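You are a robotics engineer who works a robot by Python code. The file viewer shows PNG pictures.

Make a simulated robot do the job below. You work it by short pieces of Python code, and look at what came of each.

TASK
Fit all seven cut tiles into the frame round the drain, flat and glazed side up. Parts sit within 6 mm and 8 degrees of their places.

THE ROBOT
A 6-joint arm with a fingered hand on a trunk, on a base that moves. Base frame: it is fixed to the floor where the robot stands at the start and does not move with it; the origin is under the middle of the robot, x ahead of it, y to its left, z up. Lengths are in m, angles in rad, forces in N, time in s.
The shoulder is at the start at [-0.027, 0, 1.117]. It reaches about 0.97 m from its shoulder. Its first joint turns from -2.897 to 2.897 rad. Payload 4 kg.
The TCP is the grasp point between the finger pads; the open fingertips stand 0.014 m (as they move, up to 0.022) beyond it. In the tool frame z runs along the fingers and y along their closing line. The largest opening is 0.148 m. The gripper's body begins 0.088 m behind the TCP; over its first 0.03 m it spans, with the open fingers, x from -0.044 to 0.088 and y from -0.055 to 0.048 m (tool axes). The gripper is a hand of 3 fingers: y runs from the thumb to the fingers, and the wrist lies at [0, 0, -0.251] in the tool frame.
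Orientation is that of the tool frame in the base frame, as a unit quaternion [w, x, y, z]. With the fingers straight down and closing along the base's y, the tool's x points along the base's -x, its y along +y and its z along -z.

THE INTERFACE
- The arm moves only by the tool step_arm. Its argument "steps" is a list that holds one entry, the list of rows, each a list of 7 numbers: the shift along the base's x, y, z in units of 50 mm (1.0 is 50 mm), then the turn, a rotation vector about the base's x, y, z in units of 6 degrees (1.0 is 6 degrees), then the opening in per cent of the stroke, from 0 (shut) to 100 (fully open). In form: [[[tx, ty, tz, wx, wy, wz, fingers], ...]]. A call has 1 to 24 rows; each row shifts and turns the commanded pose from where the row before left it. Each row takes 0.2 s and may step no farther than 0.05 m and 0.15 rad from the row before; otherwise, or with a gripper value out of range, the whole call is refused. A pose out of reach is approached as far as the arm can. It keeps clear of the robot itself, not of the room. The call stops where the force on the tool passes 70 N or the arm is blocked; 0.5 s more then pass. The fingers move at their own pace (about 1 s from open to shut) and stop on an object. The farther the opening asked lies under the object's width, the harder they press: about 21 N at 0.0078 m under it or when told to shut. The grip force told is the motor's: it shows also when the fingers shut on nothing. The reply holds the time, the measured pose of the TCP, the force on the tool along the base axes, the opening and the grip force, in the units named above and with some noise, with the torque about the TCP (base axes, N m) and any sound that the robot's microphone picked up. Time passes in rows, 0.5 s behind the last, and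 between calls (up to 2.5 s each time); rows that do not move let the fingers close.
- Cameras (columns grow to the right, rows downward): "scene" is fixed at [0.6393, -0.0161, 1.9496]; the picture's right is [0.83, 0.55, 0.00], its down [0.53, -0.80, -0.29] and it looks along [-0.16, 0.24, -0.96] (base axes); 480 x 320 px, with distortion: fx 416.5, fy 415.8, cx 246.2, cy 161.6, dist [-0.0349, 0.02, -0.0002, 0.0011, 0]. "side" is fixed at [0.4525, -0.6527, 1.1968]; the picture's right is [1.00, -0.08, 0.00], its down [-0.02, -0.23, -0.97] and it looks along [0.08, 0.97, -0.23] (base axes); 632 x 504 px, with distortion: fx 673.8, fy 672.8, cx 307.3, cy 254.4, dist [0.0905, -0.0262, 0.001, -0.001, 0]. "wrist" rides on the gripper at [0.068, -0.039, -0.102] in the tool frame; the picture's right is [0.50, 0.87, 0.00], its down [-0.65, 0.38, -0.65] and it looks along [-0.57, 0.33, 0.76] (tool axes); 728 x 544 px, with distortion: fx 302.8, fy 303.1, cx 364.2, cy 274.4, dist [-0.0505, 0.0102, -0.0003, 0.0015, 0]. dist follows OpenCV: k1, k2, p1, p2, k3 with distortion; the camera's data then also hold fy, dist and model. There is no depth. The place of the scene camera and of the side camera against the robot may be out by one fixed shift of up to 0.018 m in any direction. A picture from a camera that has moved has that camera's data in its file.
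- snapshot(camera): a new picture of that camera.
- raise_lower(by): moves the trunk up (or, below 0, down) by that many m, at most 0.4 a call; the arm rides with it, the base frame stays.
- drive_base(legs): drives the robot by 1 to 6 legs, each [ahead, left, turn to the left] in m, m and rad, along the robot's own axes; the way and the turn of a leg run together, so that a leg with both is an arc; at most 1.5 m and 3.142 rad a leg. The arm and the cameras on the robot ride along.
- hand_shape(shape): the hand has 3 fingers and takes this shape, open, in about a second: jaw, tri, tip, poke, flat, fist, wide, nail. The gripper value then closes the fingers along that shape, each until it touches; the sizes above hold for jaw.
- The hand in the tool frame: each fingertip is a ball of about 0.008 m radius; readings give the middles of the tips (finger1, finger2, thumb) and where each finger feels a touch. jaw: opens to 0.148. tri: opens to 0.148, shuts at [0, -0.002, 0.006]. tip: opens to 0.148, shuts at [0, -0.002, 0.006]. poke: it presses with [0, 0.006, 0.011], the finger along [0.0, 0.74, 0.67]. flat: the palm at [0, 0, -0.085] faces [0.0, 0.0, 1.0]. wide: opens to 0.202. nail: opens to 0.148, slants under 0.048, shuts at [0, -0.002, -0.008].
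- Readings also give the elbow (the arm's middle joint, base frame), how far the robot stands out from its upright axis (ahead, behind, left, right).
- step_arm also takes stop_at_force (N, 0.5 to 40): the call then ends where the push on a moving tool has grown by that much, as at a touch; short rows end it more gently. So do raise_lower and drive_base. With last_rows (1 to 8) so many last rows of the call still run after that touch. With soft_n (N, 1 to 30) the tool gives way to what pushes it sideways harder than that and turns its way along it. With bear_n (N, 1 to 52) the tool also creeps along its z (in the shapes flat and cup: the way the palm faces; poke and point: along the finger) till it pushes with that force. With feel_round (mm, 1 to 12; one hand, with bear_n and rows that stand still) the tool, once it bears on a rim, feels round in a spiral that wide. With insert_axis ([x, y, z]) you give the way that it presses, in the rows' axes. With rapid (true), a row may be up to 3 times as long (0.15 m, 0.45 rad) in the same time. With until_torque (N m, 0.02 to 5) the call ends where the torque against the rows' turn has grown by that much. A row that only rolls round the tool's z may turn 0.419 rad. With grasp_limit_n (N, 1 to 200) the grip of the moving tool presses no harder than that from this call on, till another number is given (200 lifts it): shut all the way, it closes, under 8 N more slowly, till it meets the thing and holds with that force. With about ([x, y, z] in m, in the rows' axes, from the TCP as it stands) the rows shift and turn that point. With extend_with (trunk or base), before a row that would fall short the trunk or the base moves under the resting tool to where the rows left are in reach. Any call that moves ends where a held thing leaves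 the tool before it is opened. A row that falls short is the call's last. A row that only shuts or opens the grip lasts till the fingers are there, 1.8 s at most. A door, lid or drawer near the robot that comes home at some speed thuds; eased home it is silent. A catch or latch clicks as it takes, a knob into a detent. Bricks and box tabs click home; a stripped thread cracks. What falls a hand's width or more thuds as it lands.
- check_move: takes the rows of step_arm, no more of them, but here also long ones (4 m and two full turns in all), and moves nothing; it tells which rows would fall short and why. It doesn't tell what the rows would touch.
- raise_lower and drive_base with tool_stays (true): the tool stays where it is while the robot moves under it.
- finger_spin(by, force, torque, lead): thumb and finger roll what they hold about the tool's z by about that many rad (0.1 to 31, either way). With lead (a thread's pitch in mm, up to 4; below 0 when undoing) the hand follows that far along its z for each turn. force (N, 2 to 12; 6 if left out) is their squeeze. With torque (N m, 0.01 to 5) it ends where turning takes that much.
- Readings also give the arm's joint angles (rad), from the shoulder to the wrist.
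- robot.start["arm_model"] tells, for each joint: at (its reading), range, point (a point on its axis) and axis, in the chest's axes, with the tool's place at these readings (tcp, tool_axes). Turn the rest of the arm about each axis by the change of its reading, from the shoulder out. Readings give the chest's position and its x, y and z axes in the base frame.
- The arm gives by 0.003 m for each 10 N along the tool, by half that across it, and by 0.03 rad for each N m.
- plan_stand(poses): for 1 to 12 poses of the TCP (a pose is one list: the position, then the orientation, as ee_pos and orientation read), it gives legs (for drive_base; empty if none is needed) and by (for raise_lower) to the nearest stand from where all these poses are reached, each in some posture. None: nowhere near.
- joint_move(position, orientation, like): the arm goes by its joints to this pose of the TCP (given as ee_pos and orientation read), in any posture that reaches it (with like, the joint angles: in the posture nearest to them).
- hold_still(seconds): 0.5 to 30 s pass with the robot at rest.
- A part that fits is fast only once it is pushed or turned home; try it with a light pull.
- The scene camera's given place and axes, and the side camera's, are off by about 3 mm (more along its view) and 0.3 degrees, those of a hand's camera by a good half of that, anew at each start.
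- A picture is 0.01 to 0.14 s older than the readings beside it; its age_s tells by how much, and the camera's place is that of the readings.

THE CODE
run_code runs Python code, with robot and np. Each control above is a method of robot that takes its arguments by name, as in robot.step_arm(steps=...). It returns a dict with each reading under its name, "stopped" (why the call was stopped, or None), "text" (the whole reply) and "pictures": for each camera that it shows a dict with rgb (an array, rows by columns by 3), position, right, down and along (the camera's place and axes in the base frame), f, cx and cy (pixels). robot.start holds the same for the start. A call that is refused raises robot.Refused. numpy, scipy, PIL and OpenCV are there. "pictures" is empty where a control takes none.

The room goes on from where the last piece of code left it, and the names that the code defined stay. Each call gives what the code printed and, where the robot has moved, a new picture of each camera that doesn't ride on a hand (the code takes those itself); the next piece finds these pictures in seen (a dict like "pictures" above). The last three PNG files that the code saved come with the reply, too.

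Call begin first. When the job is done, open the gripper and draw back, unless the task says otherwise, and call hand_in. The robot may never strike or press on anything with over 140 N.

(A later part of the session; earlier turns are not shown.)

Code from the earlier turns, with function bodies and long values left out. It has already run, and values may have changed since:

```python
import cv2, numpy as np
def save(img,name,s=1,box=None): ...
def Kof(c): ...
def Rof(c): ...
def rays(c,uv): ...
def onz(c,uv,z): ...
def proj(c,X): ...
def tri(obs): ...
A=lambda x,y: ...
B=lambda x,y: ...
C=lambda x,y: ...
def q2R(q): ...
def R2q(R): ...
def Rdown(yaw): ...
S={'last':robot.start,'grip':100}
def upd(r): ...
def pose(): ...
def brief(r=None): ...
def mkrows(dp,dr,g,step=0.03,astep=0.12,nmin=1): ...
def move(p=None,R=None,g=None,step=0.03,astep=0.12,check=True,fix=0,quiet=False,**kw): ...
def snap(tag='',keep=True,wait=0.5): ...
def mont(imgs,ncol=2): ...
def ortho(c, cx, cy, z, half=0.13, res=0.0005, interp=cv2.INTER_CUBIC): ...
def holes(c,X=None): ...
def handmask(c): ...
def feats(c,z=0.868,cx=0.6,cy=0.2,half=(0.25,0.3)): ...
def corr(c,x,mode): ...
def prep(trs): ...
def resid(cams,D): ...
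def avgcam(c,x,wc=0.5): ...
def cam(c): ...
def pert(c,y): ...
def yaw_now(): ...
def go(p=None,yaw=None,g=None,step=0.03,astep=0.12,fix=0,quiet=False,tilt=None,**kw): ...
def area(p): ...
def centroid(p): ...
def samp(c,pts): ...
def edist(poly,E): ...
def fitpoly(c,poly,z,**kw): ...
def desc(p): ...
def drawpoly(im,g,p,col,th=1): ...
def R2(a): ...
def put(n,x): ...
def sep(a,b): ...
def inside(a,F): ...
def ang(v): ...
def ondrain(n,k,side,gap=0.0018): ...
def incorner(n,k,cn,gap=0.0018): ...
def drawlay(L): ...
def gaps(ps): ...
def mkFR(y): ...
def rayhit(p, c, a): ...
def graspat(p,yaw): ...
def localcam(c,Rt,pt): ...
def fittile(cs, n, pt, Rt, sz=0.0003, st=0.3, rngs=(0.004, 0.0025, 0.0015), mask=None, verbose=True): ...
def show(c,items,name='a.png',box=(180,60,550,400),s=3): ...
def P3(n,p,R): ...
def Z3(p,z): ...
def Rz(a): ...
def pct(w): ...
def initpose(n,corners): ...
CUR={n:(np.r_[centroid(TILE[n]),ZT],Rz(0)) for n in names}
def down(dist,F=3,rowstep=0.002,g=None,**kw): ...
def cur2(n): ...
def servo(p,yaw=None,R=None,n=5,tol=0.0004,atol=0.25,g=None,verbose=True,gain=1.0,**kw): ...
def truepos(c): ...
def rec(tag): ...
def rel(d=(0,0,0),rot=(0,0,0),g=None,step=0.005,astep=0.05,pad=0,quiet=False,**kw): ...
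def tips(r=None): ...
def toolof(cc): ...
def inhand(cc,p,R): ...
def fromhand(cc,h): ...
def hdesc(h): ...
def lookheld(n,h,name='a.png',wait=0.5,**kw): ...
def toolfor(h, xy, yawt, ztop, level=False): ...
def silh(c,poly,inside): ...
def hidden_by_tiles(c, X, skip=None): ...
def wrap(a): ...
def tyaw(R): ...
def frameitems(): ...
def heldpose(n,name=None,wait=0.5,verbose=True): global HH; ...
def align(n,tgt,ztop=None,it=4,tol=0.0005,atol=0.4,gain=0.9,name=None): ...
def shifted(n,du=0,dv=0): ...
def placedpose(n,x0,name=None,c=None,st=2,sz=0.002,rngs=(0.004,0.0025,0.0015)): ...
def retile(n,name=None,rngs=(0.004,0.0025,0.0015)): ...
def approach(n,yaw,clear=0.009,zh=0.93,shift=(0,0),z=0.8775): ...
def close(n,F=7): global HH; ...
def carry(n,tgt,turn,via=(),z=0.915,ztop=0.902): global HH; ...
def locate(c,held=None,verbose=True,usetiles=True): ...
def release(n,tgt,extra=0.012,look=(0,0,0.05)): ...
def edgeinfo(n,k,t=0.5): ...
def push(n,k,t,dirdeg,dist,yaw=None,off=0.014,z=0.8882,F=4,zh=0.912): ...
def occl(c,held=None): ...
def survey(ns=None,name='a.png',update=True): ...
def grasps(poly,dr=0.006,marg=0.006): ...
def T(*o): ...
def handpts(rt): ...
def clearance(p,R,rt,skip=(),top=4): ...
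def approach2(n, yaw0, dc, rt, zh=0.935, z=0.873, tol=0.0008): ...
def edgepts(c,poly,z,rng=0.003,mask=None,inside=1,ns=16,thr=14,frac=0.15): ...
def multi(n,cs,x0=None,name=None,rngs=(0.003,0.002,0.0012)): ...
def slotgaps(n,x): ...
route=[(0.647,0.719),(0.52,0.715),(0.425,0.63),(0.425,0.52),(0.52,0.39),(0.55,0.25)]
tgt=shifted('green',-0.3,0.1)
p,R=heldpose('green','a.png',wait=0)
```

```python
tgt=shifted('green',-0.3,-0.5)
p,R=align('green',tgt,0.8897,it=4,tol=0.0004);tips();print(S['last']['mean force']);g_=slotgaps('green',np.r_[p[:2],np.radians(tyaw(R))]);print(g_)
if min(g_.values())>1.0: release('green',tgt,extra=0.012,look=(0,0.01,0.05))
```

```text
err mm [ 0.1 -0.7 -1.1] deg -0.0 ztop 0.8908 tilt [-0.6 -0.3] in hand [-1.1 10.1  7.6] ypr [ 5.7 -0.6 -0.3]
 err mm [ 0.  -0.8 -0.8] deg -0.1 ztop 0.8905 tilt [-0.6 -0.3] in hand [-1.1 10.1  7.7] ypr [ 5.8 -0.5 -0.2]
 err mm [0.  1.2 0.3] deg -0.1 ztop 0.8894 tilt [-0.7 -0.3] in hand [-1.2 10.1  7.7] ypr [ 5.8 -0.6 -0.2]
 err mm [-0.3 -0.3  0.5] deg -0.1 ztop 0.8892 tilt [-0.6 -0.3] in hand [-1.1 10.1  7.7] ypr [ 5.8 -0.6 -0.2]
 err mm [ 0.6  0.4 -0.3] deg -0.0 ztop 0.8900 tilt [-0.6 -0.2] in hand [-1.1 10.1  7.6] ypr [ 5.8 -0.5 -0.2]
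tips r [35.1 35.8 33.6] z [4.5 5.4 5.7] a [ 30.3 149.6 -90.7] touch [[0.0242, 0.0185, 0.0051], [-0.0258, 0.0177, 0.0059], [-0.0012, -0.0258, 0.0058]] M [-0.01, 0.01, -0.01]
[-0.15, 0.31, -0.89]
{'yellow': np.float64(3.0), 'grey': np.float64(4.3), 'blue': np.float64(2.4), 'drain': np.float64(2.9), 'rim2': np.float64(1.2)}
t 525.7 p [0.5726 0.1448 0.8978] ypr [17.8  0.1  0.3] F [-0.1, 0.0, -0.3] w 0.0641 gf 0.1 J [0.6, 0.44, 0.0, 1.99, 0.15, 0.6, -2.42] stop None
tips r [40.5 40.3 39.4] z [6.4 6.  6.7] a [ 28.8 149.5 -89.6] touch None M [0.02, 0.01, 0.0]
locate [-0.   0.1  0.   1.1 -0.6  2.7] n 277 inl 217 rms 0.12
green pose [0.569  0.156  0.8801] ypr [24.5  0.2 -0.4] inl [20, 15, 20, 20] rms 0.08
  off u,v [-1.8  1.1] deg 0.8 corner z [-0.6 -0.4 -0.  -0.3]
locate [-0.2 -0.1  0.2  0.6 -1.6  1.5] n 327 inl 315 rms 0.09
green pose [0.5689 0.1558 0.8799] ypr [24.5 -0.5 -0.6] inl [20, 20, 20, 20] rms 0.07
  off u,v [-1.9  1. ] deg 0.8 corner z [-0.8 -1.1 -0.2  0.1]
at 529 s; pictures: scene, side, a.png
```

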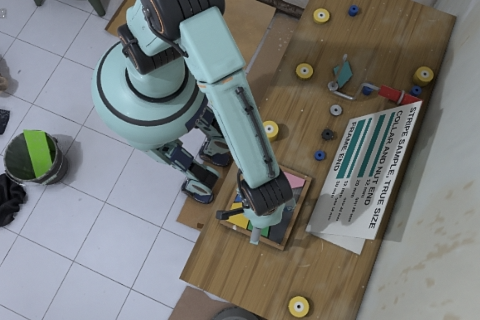

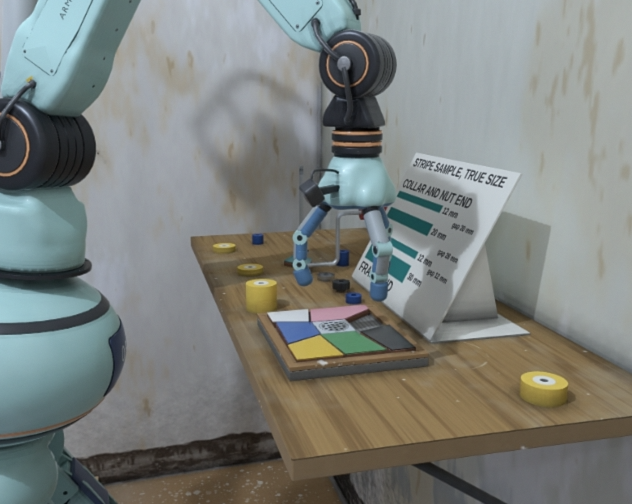

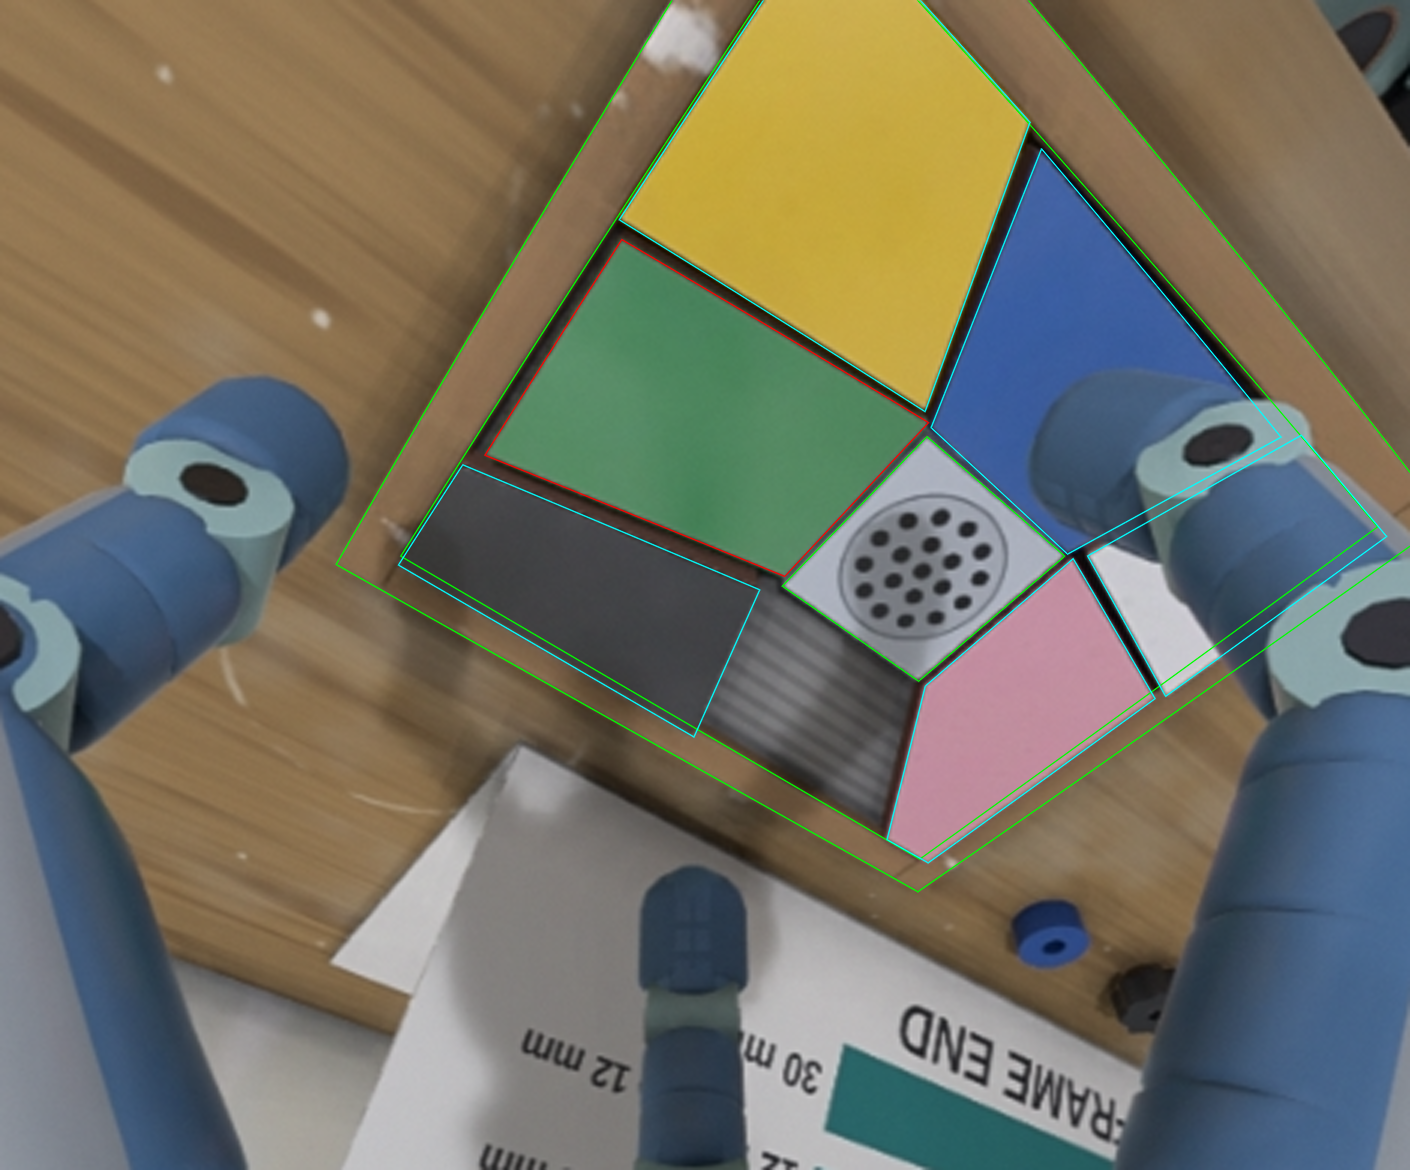

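```python
go([0.53,0.25,1.14],-40,g=pct(0.066),step=0.025)
go([0.52,0.69,1.14],-146,step=0.025)
go([0.53,0.685,0.95],-146,step=0.02)
c=snap(keep=False);cc=cam(c);p,R=fittile(cc,'teal',*CUR['teal']);CUR['teal']=(p,R)
im=show(cc,[(P3('teal',p,R),(255,0,0))],None,box=(100,60,630,480),s=2)
for z in np.arange(0.88,1.07,0.02):
    u,v=(proj(cc,[0.535,0.5728,z])[0]-[100,60])*2
    if abs(u)<3000 and abs(v)<3000: cv2.circle(im,(int(u),int(v)),3,(255,255,0),-1)
save(im,'a.png')
xy=p[:2]+np.array([-2.6,1.6])/1000
for z in(0.95,0.93,0.91,0.89,0.875): print(z,clearance(np.r_[xy,z],Rdown(-146),0.041))
```

```text
t 531.4 p [0.5293 0.2486 1.1388] ypr [-40.2   0.2  -0.3] F [0.2, -0.2, 0.1] w 0.0666 gf 0.1 J [0.42, -0.1, 0.0, 1.94, 0.05, 1.18, -1.12] stop None
t 535.3 p [0.5228 0.6925 1.1411] ypr [-1.459e+02  1.000e-01 -1.000e-01] F [-0.8, 0.9, -0.3] w 0.0667 gf 0.1 J [-0.66, 0.28, 0.0, 1.45, -0.09, 1.3, 1.83] stop None
t 537.8 p [0.5282 0.6835 0.9503] ypr [-1.458e+02  1.000e-01 -0.000e+00] F [0.5, 0.0, 0.2] w 0.0667 gf 0.0 J [-0.61, 0.47, 0.0, 1.73, -0.11, 0.82, 1.83] stop None
teal pose [0.5361 0.6444 0.8677] ypr [ 0.2 -0.1  0.3] inl [20, 20, 15, 20] rms 0.16
0.95 [('rod', 11), ('collar', 41), ('wire2', 50), ('wire3', 50)]
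0.93 [('rod', 11), ('collar', 26), ('spacer2', 43), ('wire1', 46)]
0.91 [('rod', 11), ('collar', 15), ('spacer2', 28), ('wire1', 34)]
0.89 [('collar', 10), ('rod', 11), ('spacer2', 15), ('wire1', 24)]
0.875 [('collar', 8), ('spacer2', 10), ('rod', 11), ('wire1', 20)]
at 538 s; pictures: scene, side, a.png
```

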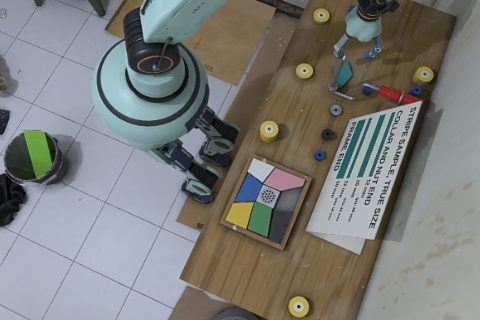

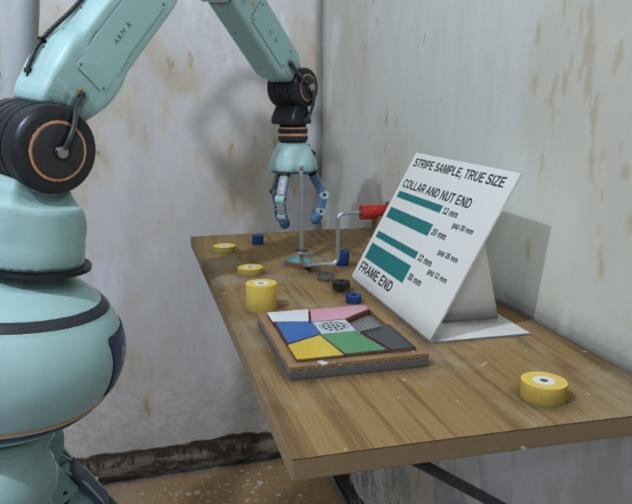

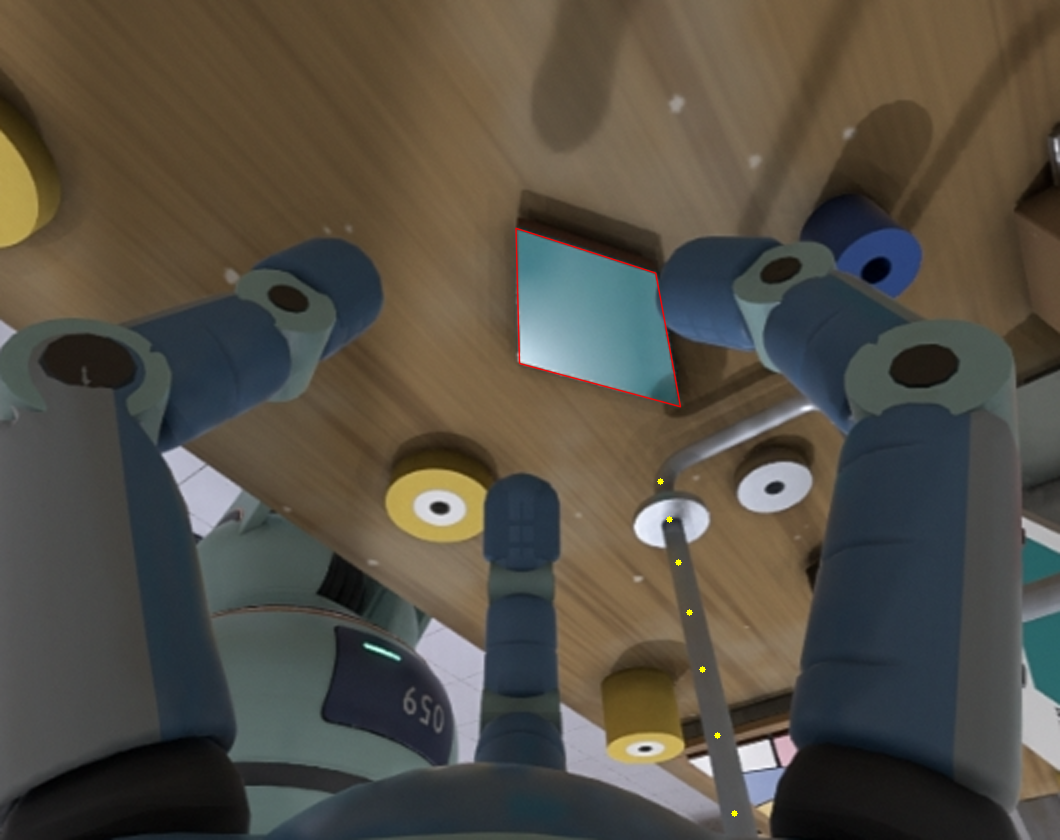

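```python
p0,_=pose()
r=rel(np.r_[xy,0.92]-p0,step=0.004,stop_at_force=4)
if not r['stopped']: approach2('teal',-146,(-2.6,1.6),0.041,zh=0.915)
```

```text
t 541.3 p [0.5344 0.6477 0.9207] ypr [-145.8    0.    -0. ] F [0.5, 0.5, 0.6] w 0.0667 gf 0.1 J [-0.54, 0.47, 0.0, 1.83, -0.11, 0.72, 1.77] stop None
clear [('collar', 8), ('spacer2', 10), ('rod', 11), ('wire1', 20)]
t 541.9 p [0.5333 0.645  0.9168] ypr [-1.458e+02  1.000e-01 -0.000e+00] F [-1.2, -0.2, 0.6] w 0.0667 gf 0.1 J [-0.54, 0.48, 0.0, 1.84, -0.11, 0.71, 1.77] stop None
teal pose [0.5362 0.6446 0.8677] ypr [ 0.  -0.2  0.3] inl [20, 19, 20, 20] rms 0.08
teal pose [0.5364 0.6437 0.8679] ypr [ 0.2 -0.2  0.4] inl [19, 16, 20, 20] rms 0.12
 err [ 0.8 -0.9 -8.4]
teal pose [0.5365 0.6443 0.8681] ypr [ 0.2 -0.1  0.2] inl [19, 18, 20, 20] rms 0.14
 err [-0.1  0.1 -5.2]
teal pose [0.5373 0.6433 0.8679] ypr [ 0.1 -0.1  0.3] inl [20, 18, 20, 20] rms 0.12
 err [-0.5  1.   0.2]
teal pose [0.5358 0.6429 0.8681] ypr [ 0.2 -0.1  0.2] inl [20, 17, 20, 20] rms 0.13
last step [  0.2  -0.4 -15.3]
t 550.1 p [0.535  0.6469 0.8744] ypr [-1.456e+02 -0.000e+00 -1.000e-01] F [-0.3, -0.1, 0.9] w 0.0668 gf 0.0 J [-0.53, 0.56, 0.0, 1.84, -0.12, 0.62, 1.78] stop stopped in row 8: the force on the tool changed by as much as was asked; the commanded pose now lies on the row's line, as far along as the tool got
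tips r [40.3 41.5 40.8] z [5.9 6.4 5.7] a [ 30.8 151.2 -90. ] touch [None, [-0.0343, 0.021, 0.0144], None] M [-0.01, -0.02, 0.01]
teal pose [0.5364 0.6443 0.8678] ypr [ 0.1 -0.2  0.4] inl [20, 19, 20, 20] rms 0.11
in hand [1.5 3.3 7.1] ypr [145.8   0.4  -0.2]
[(np.float64(33.7), 2, 5, 13), (np.float64(29.6), 1, 26, 18), (np.float64(34.1), 0, 18, -30)]
at 551 s; pictures: scene, side, a.png
```

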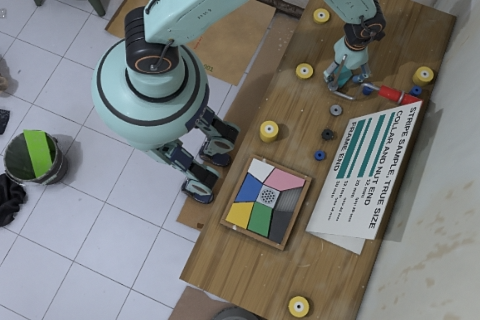

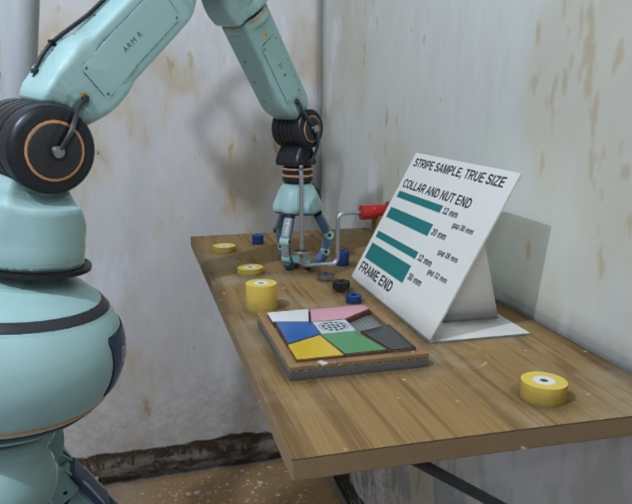

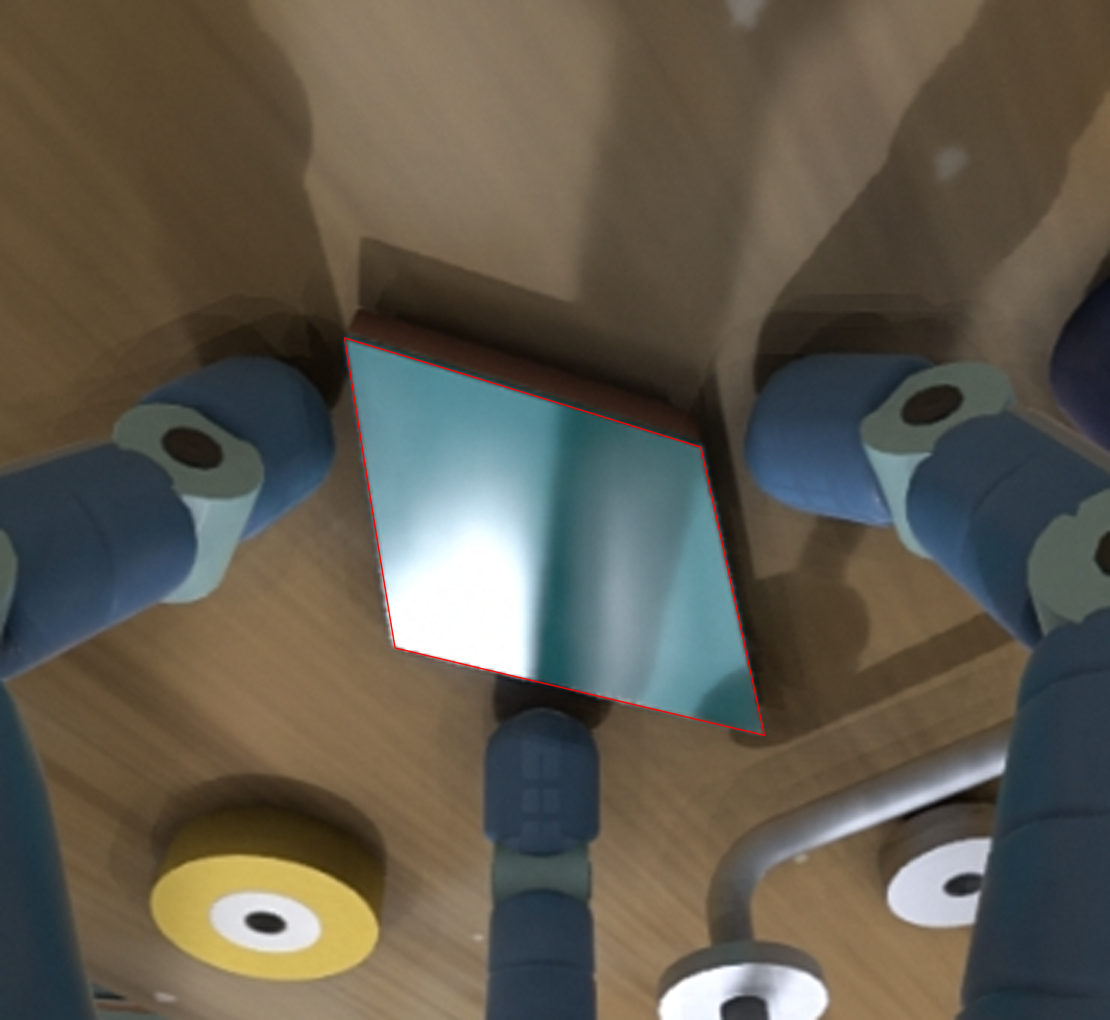

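```python
rel((0,0,-0.0004),quiet=True);CUR['teal']=retile('teal')
close('teal')
```

```text
teal pose [0.5365 0.6444 0.8677] ypr [ 0.1 -0.2  0.4] inl [20, 20, 20, 20] rms 0.11
t 553.1 p [0.535  0.647  0.8742] ypr [-1.456e+02 -1.000e-01  0.000e+00] F [0.0, 0.1, 0.4] w 0.0497 gf 7.1 J [-0.53, 0.56, 0.0, 1.84, -0.12, 0.62, 1.78] stop None
tips r [35.8 27.6 32.9] z [5.6 5.2 6.1] a [ 31.3 149.7 -89.8] touch [[0.0267, 0.0138, 0.0071], [-0.0182, 0.0123, 0.0048], [0.0032, -0.0274, 0.0062]] M [0.04, -0.06, -0.04]
teal pose [0.5384 0.6451 0.8677] ypr [-0.7 -0.1  0.2] inl [14, 16, 18, 20] rms 0.13
in hand [3.3 3.5 6.8] ypr [144.9   0.   -0.2]
t 554.5 p [0.5336 0.6475 0.8793] ypr [-1.456e+02 -0.000e+00 -1.000e-01] F [0.3, 0.0, -0.2] w 0.05 gf 7.6 J [-0.54, 0.55, 0.0, 1.84, -0.12, 0.64, 1.78] stop None
tips r [34.9 27.6 32.9] z [5.9 5.2 4.3] a [ 32.2 149.7 -90. ] touch [[0.0254, 0.0136, 0.0058], [-0.018, 0.0128, 0.0051], [0.003, -0.028, 0.0051]] M [0.0, 0.02, 0.01]
teal pose [0.5377 0.6454 0.8732] ypr [-0.8  0.2  0.3] inl [14, 14, 19, 20] rms 0.12
in hand [3.3 3.5 6.8] ypr [144.9  -0.   -0.4]
teal pose [0.5379 0.6453 0.8732] ypr [-0.3  0.2  0.3] inl [14, 15, 17, 20] rms 0.14
in hand [3.4 3.6 6.8] ypr [145.3  -0.   -0.4]
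tips r [34.9 27.6 32.9] z [5.9 5.2 4.3] a [ 32.2 149.7 -90. ] touch [[0.0265, 0.0141, 0.0047], [-0.0177, 0.0128, 0.0049], [0.0028, -0.0283, 0.0061]] M [-0.01, 0.0, 0.0]
[0.01, -0.19, -0.53]
at 557 s; pictures: scene, side, a.png
```

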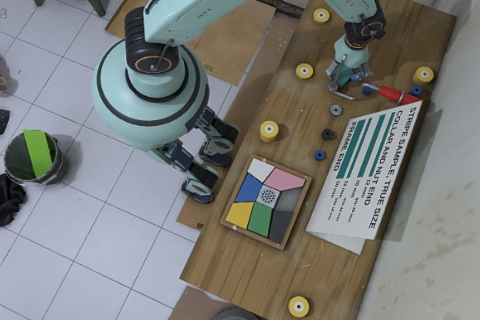

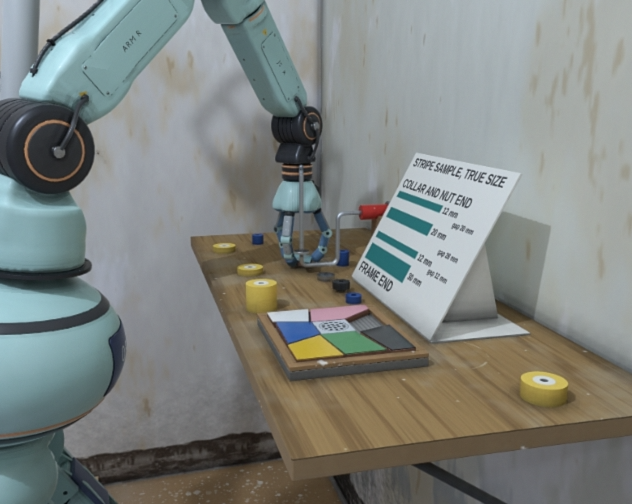

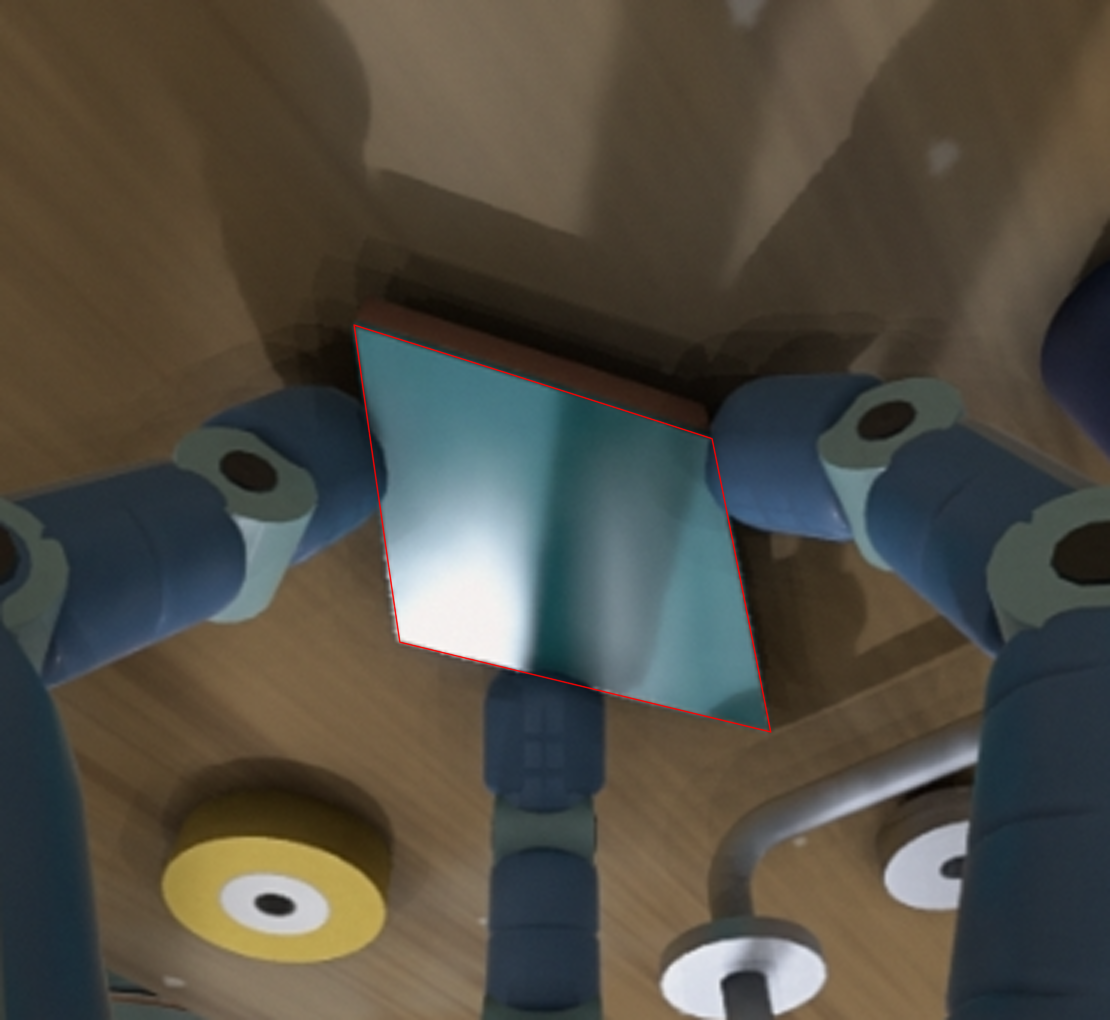

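```python
rel((-0.003,0.045,0.012),step=0.005);tips()
tgt=shifted('teal',0.6,-0.2);print(slotgaps('teal',tgt))
carry('teal',tgt,144,via=[(0.48,0.71,0.926,-50),(0.43,0.635,0.926,-6),(0.43,0.52,0.928,-4),(0.52,0.39,0.928,-2)],z=0.926)
align('teal',tgt,0.895,it=2)
print('lower')
p,R=align('teal',tgt,0.8900,it=6,tol=0.0004);tips();print(S['last']['mean force'])
p,R=heldpose('teal','a.png',wait=0);print(slotgaps('teal',np.r_[p[:2],np.radians(tyaw(R))]))
```

```text
t 559.5 p [0.5307 0.6912 0.8927] ypr [-1.456e+02 -0.000e+00 -1.000e-01] F [-1.0, 0.4, -0.7] w 0.0494 gf 7.1 J [-0.6, 0.58, 0.0, 1.73, -0.12, 0.72, 1.84] stop None
tips r [34.9 27.3 32.9] z [5.9 5.9 4.3] a [ 32.2 149.9 -90. ] touch [[0.0263, 0.0143, 0.0056], [-0.018, 0.0129, 0.0057], [0.003, -0.028, 0.0045]] M [0.0, 0.01, 0.0]
{'grey': np.float64(3.7), 'pink': np.float64(3.8), 'green': np.float64(4.8), 'drain': np.float64(2.7), 'rim3': np.float64(1.2)}
place at [0.6055 0.2348 0.9088] -0.9
t 565.6 p [0.4772 0.7098 0.9275] ypr [-50.7  -0.2  -0.1] F [-0.4, 0.4, -0.7] w 0.0494 gf 7.5 J [-0.71, 0.49, 0.0, 1.8, -0.14, 0.74, 0.3] stop None
tips r [34.9 27.3 32.9] z [5.9 5.9 4.3] a [ 32.2 149.9 -90. ] touch [[0.0259, 0.0141, 0.0061], [-0.0178, 0.0125, 0.0066], [0.0028, -0.029, 0.0052]] M [-0.01, -0.02, 0.01]
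t 568.0 p [0.4313 0.6354 0.927 ] ypr [-6.   0.  -0.1] F [0.1, -1.0, -1.1] w 0.0494 gf 7.2 J [-0.68, 0.32, 0.0, 2.12, -0.16, 0.6, -0.48] stop None
tips r [34.9 27.3 32.9] z [5.9 5.9 4.3] a [ 32.2 149.9 -90. ] touch [[0.0267, 0.0141, 0.006], [-0.0188, 0.0127, 0.0054], [0.0038, -0.0272, 0.0059]] M [0.01, 0.02, -0.05]
t 570.5 p [0.4314 0.5191 0.9282] ypr [-4.1  0.  -0. ] F [-0.6, 0.7, -0.9] w 0.0494 gf 6.9 J [-0.46, 0.16, 0.0, 2.37, -0.13, 0.49, -0.76] stop None
tips r [34.9 27.3 32.9] z [5.9 5.9 4.3] a [ 32.2 149.9 -90. ] touch [[0.026, 0.0147, 0.0065], [-0.0174, 0.0129, 0.006], [0.0023, -0.0273, 0.0053]] M [0.02, -0.01, -0.01]
t 573.7 p [0.5188 0.392  0.9271] ypr [-1.7 -0.3 -0.1] F [-0.1, 0.4, 0.0] w 0.0498 gf 6.9 J [-0.01, 0.2, 0.0, 2.27, -0.01, 0.52, -1.34] stop None
tips r [35.6 26.3 33.3] z [5.1 4.9 6.1] a [ 31.1 149.1 -89.7] touch [[0.0253, 0.0144, 0.0046], [-0.0179, 0.0133, 0.0051], [0.003, -0.0272, 0.0056]] M [-0.01, 0.0, 0.0]
t 577.7 p [0.6045 0.2341 0.9265] ypr [-1.1  0.6  0.1] F [-1.0, 0.6, -0.6] w 0.0495 gf 6.8 J [0.38, 0.38, 0.0, 1.96, 0.08, 0.68, -1.82] stop None
tips r [34.5 28.  33.3] z [5.  6.4 6.1] a [ 29.5 151.4 -89.7] touch [[0.0263, 0.0124, 0.0053], [-0.0183, 0.0114, 0.0059], [0.0034, -0.0282, 0.0066]] M [0.01, 0.03, -0.01]
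locate [ 0.5  1.1 -0.4  0.3 -0.4  1.1] n 221 inl 209 rms 0.13
in hand [3.9 2.7 6.9] ypr [ 1.447e+02  1.000e-01 -0.000e+00] | tile [0.6009 0.2372 0.9187] yaw 143.7 tilt [ 0.6 -0.1]
 err mm [  1.2   1.3 -23.7] deg 0.6 ztop 0.9187 tilt [ 0.6 -0.2] in hand [3.9 2.7 7. ] ypr [1.448e+02 1.000e-01 1.000e-01]
 err mm [-0.  -0.6 -2.8] deg -0.4 ztop 0.8978 tilt [ 1.1 -0.1] in hand [4.2 2.5 6.8] ypr [145.3   0.6   0.2]
 err mm [0.3 0.8 0.3] deg -0.3 ztop 0.8947 tilt [ 1.3 -0.1] in hand [4.2 2.5 6.7] ypr [1.452e+02 8.000e-01 1.000e-01]
lower
 err mm [ 0.3  0.9 -4.7] deg -0.2 ztop 0.8947 tilt [ 1.3 -0.1] in hand [4.3 2.5 6.6] ypr [1.452e+02 8.000e-01 1.000e-01]
 err mm [-0.4 -0.5 -0.7] deg -0.2 ztop 0.8907 tilt [ 1.3 -0.1] in hand [4.2 2.5 6.7] ypr [1.451e+02 8.000e-01 1.000e-01]
 err mm [ 0.5  0.2 -0.6] deg 0.3 ztop 0.8906 tilt [ 1.3 -0.1] in hand [4.2 2.5 6.7] ypr [1.452e+02 9.000e-01 1.000e-01]
 err mm [0.5 0.2 0.2] deg 0.2 ztop 0.8898 tilt [ 1.2 -0.1] in hand [4.2 2.5 6.7] ypr [1.452e+02 8.000e-01 1.000e-01]
 err mm [-0.4 -0.3  0.1] deg 0.0 ztop 0.8899 tilt [ 0.9 -0.3] in hand [4.1 2.4 6.5] ypr [144.9   0.4   0.3]
 err mm [0.3 0.2 0.5] deg 0.1 ztop 0.8895 tilt [1.8 0.4] in hand [4.  2.5 6.8] ypr [144.8   1.3  -0.4]
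tips r [34.5 27.  33.5] z [5.  5.6 4.6] a [ 29.5 150.8 -90. ] touch [[0.0257, 0.0143, 0.0061], [-0.018, 0.0124, 0.0059], [0.0029, -0.0283, 0.0048]] M [0.01, -0.01, -0.01]
[0.05, -0.09, 0.12]
locate [-0.4 -0.6  0.  -0.1 -0.2  0.2] n 201 inl 178 rms 0.12
in hand [4.  2.5 6.8] ypr [144.8   1.3  -0.4] | tile [0.6018 0.2383 0.8895] yaw 144.2 tilt [1.8 0.5]
{'grey': np.float64(3.7), 'pink': np.float64(3.6), 'green': np.float64(4.4), 'drain': np.float64(2.2), 'rim3': np.float64(1.6)}
at 587 s; pictures: scene, side, a.png
```

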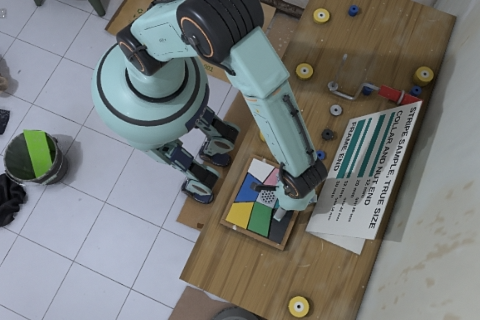

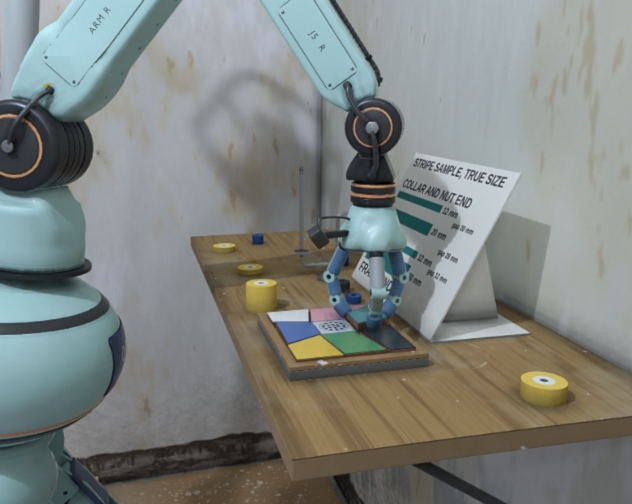

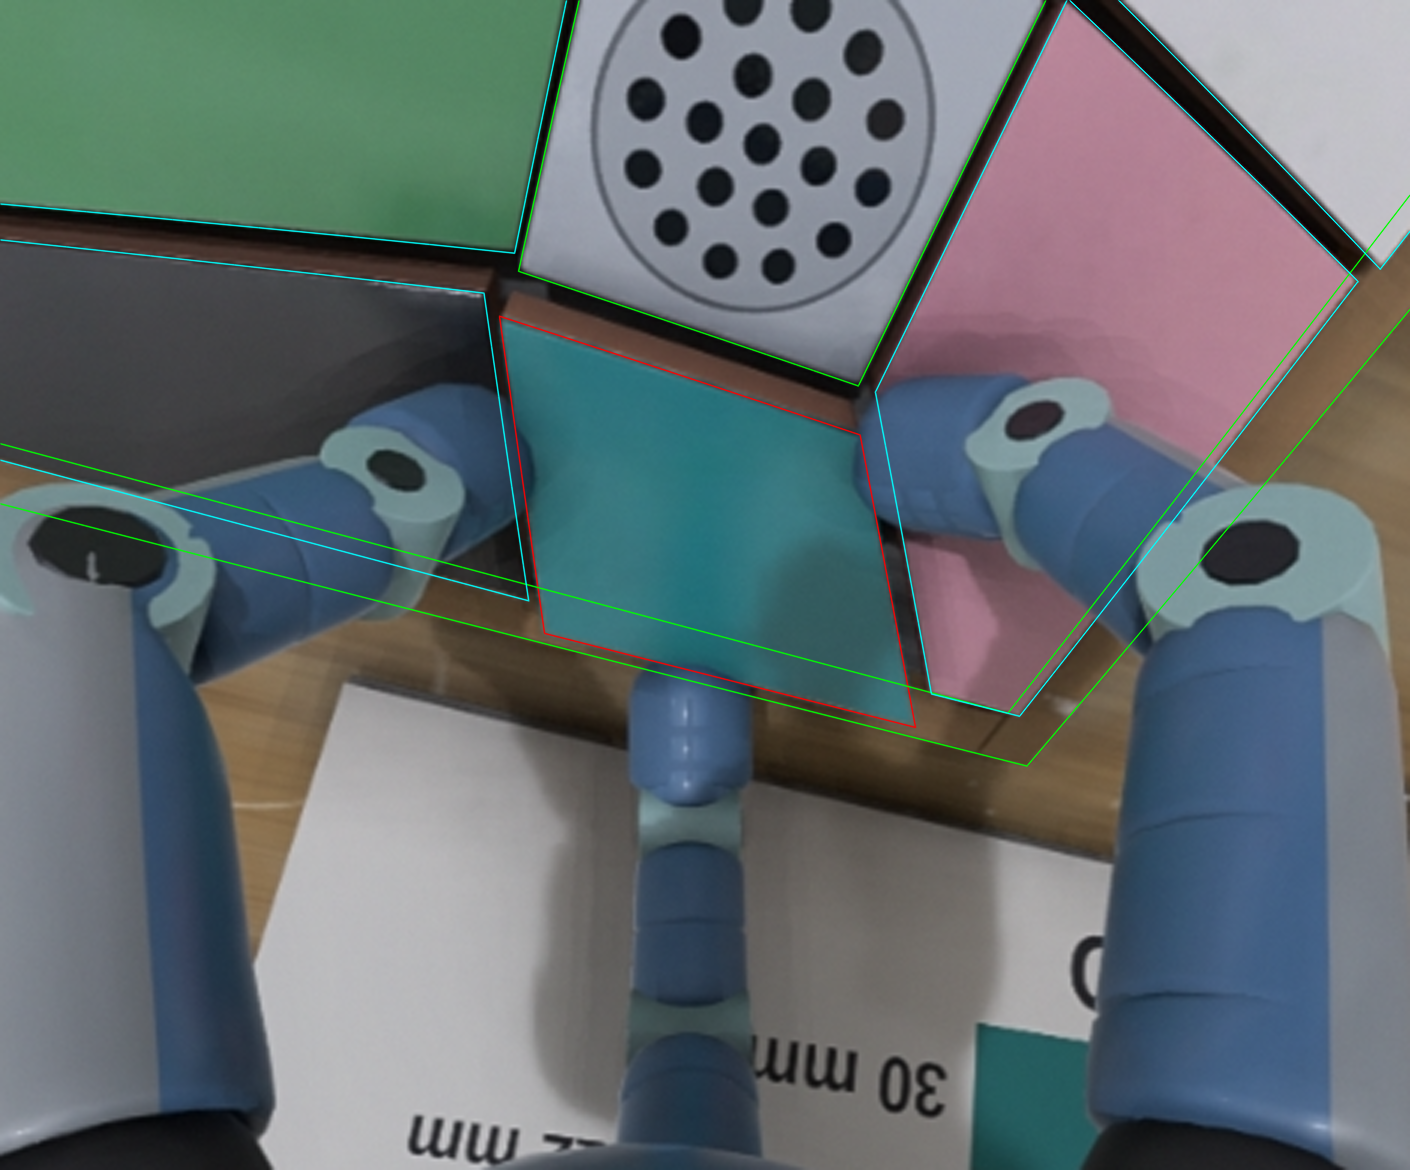

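```python
tgt=shifted('teal',0.7,-0.2)
p,R=align('teal',tgt,0.8905,it=5,tol=0.0004);tips();mf=S['last']['mean force'];print(mf);g_=slotgaps('teal',np.r_[p[:2],np.radians(tyaw(R))]);print(g_)
if g_['drain']>2.2 and g_['rim3']>0.7: release('teal',tgt,extra=0.014,look=(-0.03,-0.02,0.055))
```

```text
err mm [0.4 0.2 1. ] deg 0.1 ztop 0.8895 tilt [1.8 0.5] in hand [4.  2.5 6.8] ypr [144.8   1.3  -0.4]
 err mm [0.4 0.2 0.1] deg 0.2 ztop 0.8904 tilt [1.9 0.5] in hand [4.  2.5 6.8] ypr [144.8   1.4  -0.5]
 err mm [ 0.1 -0.3  0. ] deg -1.0 ztop 0.8905 tilt [ 1.1 -0.1] in hand [4.5 2.5 6.5] ypr [1.458e+02 6.000e-01 1.000e-01]
 err mm [0.2 0.4 0.3] deg -0.4 ztop 0.8902 tilt [ 1.  -0.1] in hand [4.5 2.5 6.5] ypr [1.458e+02 5.000e-01 1.000e-01]
 err mm [-0.1  0.5 -0.6] deg 1.1 ztop 0.8911 tilt [1.2 0.1] in hand [4.2 2.5 6.5] ypr [ 1.448e+02  7.000e-01 -1.000e-01]
 err mm [-1.  -0.  -0.3] deg 0.1 ztop 0.8908 tilt [1.2 0.2] in hand [4.2 2.5 6.5] ypr [ 1.448e+02  7.000e-01 -1.000e-01]
tips r [34.5 26.3 33.5] z [5.  5.7 4.6] a [ 29.5 151.4 -90. ] touch [[0.0263, 0.0126, 0.0057], [-0.0183, 0.012, 0.0064], [0.0025, -0.0277, 0.0056]] M [0.01, -0.02, -0.02]
[-0.26, -0.38, -0.3]
{'grey': np.float64(3.3), 'pink': np.float64(4.5), 'green': np.float64(5.7), 'drain': np.float64(3.7), 'rim3': np.float64(0.2)}
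at 593 s; pictures: scene, side
```

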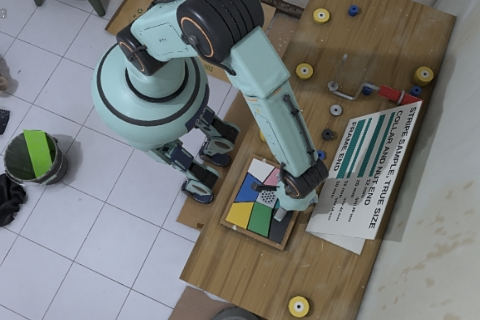

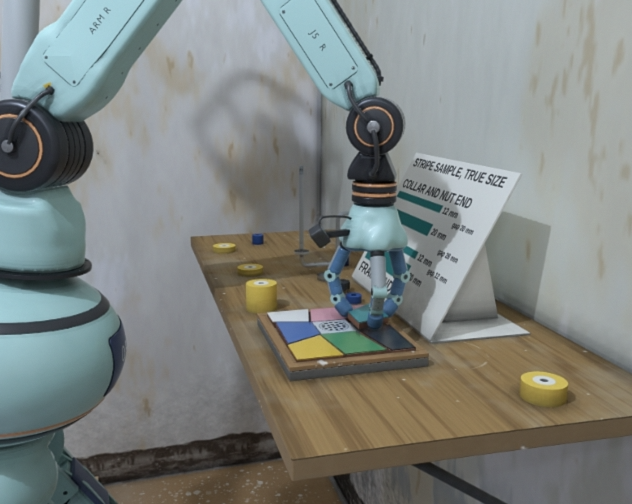

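```python
ok=False
for i in range(10):
    p,R=heldpose('teal',verbose=False);g_=slotgaps('teal',np.r_[p[:2],np.radians(tyaw(R))])
    d=np.r_[tgt[:2]-p[:2],0.8906-p[2]];da=wrap(np.degrees(tgt[2])-tyaw(R));print((d*1000).round(1),round(da,1),{k:float(v) for k,v in g_.items()},S['last']['mean force'])
    if g_['drain']>=2.3 and g_['rim3']>=0.8 and min(g_['grey'],g_['pink'])>3 and abs(d[2])<0.0006: ok=True;break
    rel(d*0.55,(0,0,da*0.4),quiet=True)
if ok: release('teal',tgt,extra=0.014,look=(-0.03,-0.02,0.055))
```

```text
[-0.9 -0.  -0.3] 0.1 {'grey': 3.2, 'pink': 4.5, 'green': 5.7, 'drain': 3.6, 'rim3': 0.2} [0.08, -0.06, -0.85]
[-1.1 -0.1 -0.3] -0.0 {'grey': 3.2, 'pink': 4.6, 'green': 5.9, 'drain': 3.9, 'rim3': -0.0} [-0.28, 0.25, -0.72]
[-0.2  0.5 -0.1] -0.1 {'grey': 3.2, 'pink': 4.3, 'green': 4.9, 'drain': 2.9, 'rim3': 1.0} [-0.1, -0.03, -0.53]
t 596.2 p [0.6067 0.2362 0.8987] ypr [-0.7  0.5  0. ] F [0.5, 0.6, -1.2] w 0.0645 gf 0.1 J [0.38, 0.44, 0.0, 1.97, 0.09, 0.61, -1.83] stop None
tips r [40.  39.1 40.4] z [5.9 6.3 6.3] a [ 29.  149.8 -90. ] touch None M [-0.01, 0.04, 0.01]
locate [-0.1 -0.  -1.4 -0.3 -0.2  1.3] n 230 inl 199 rms 0.11
teal pose [0.6001 0.2379 0.8802] ypr [143.5   1.3  -0.2] inl [20, 20, 20, 20] rms 0.09
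  off u,v [-1.5 -0.4] deg -0.9 corner z [ 0.4 -0.7 -0.7  0.4]
locate [ 0.1 -0.3 -0.1  0.4 -1.2  1.7] n 328 inl 315 rms 0.11
teal pose [0.6001 0.2378 0.8806] ypr [143.4   1.9  -1. ] inl [20, 20, 20, 20] rms 0.09
  off u,v [-1.5 -0.5] deg -1.0 corner z [ 1.5 -0.4 -1.2  0.9]
at 600 s; pictures: scene, side, a.png
```

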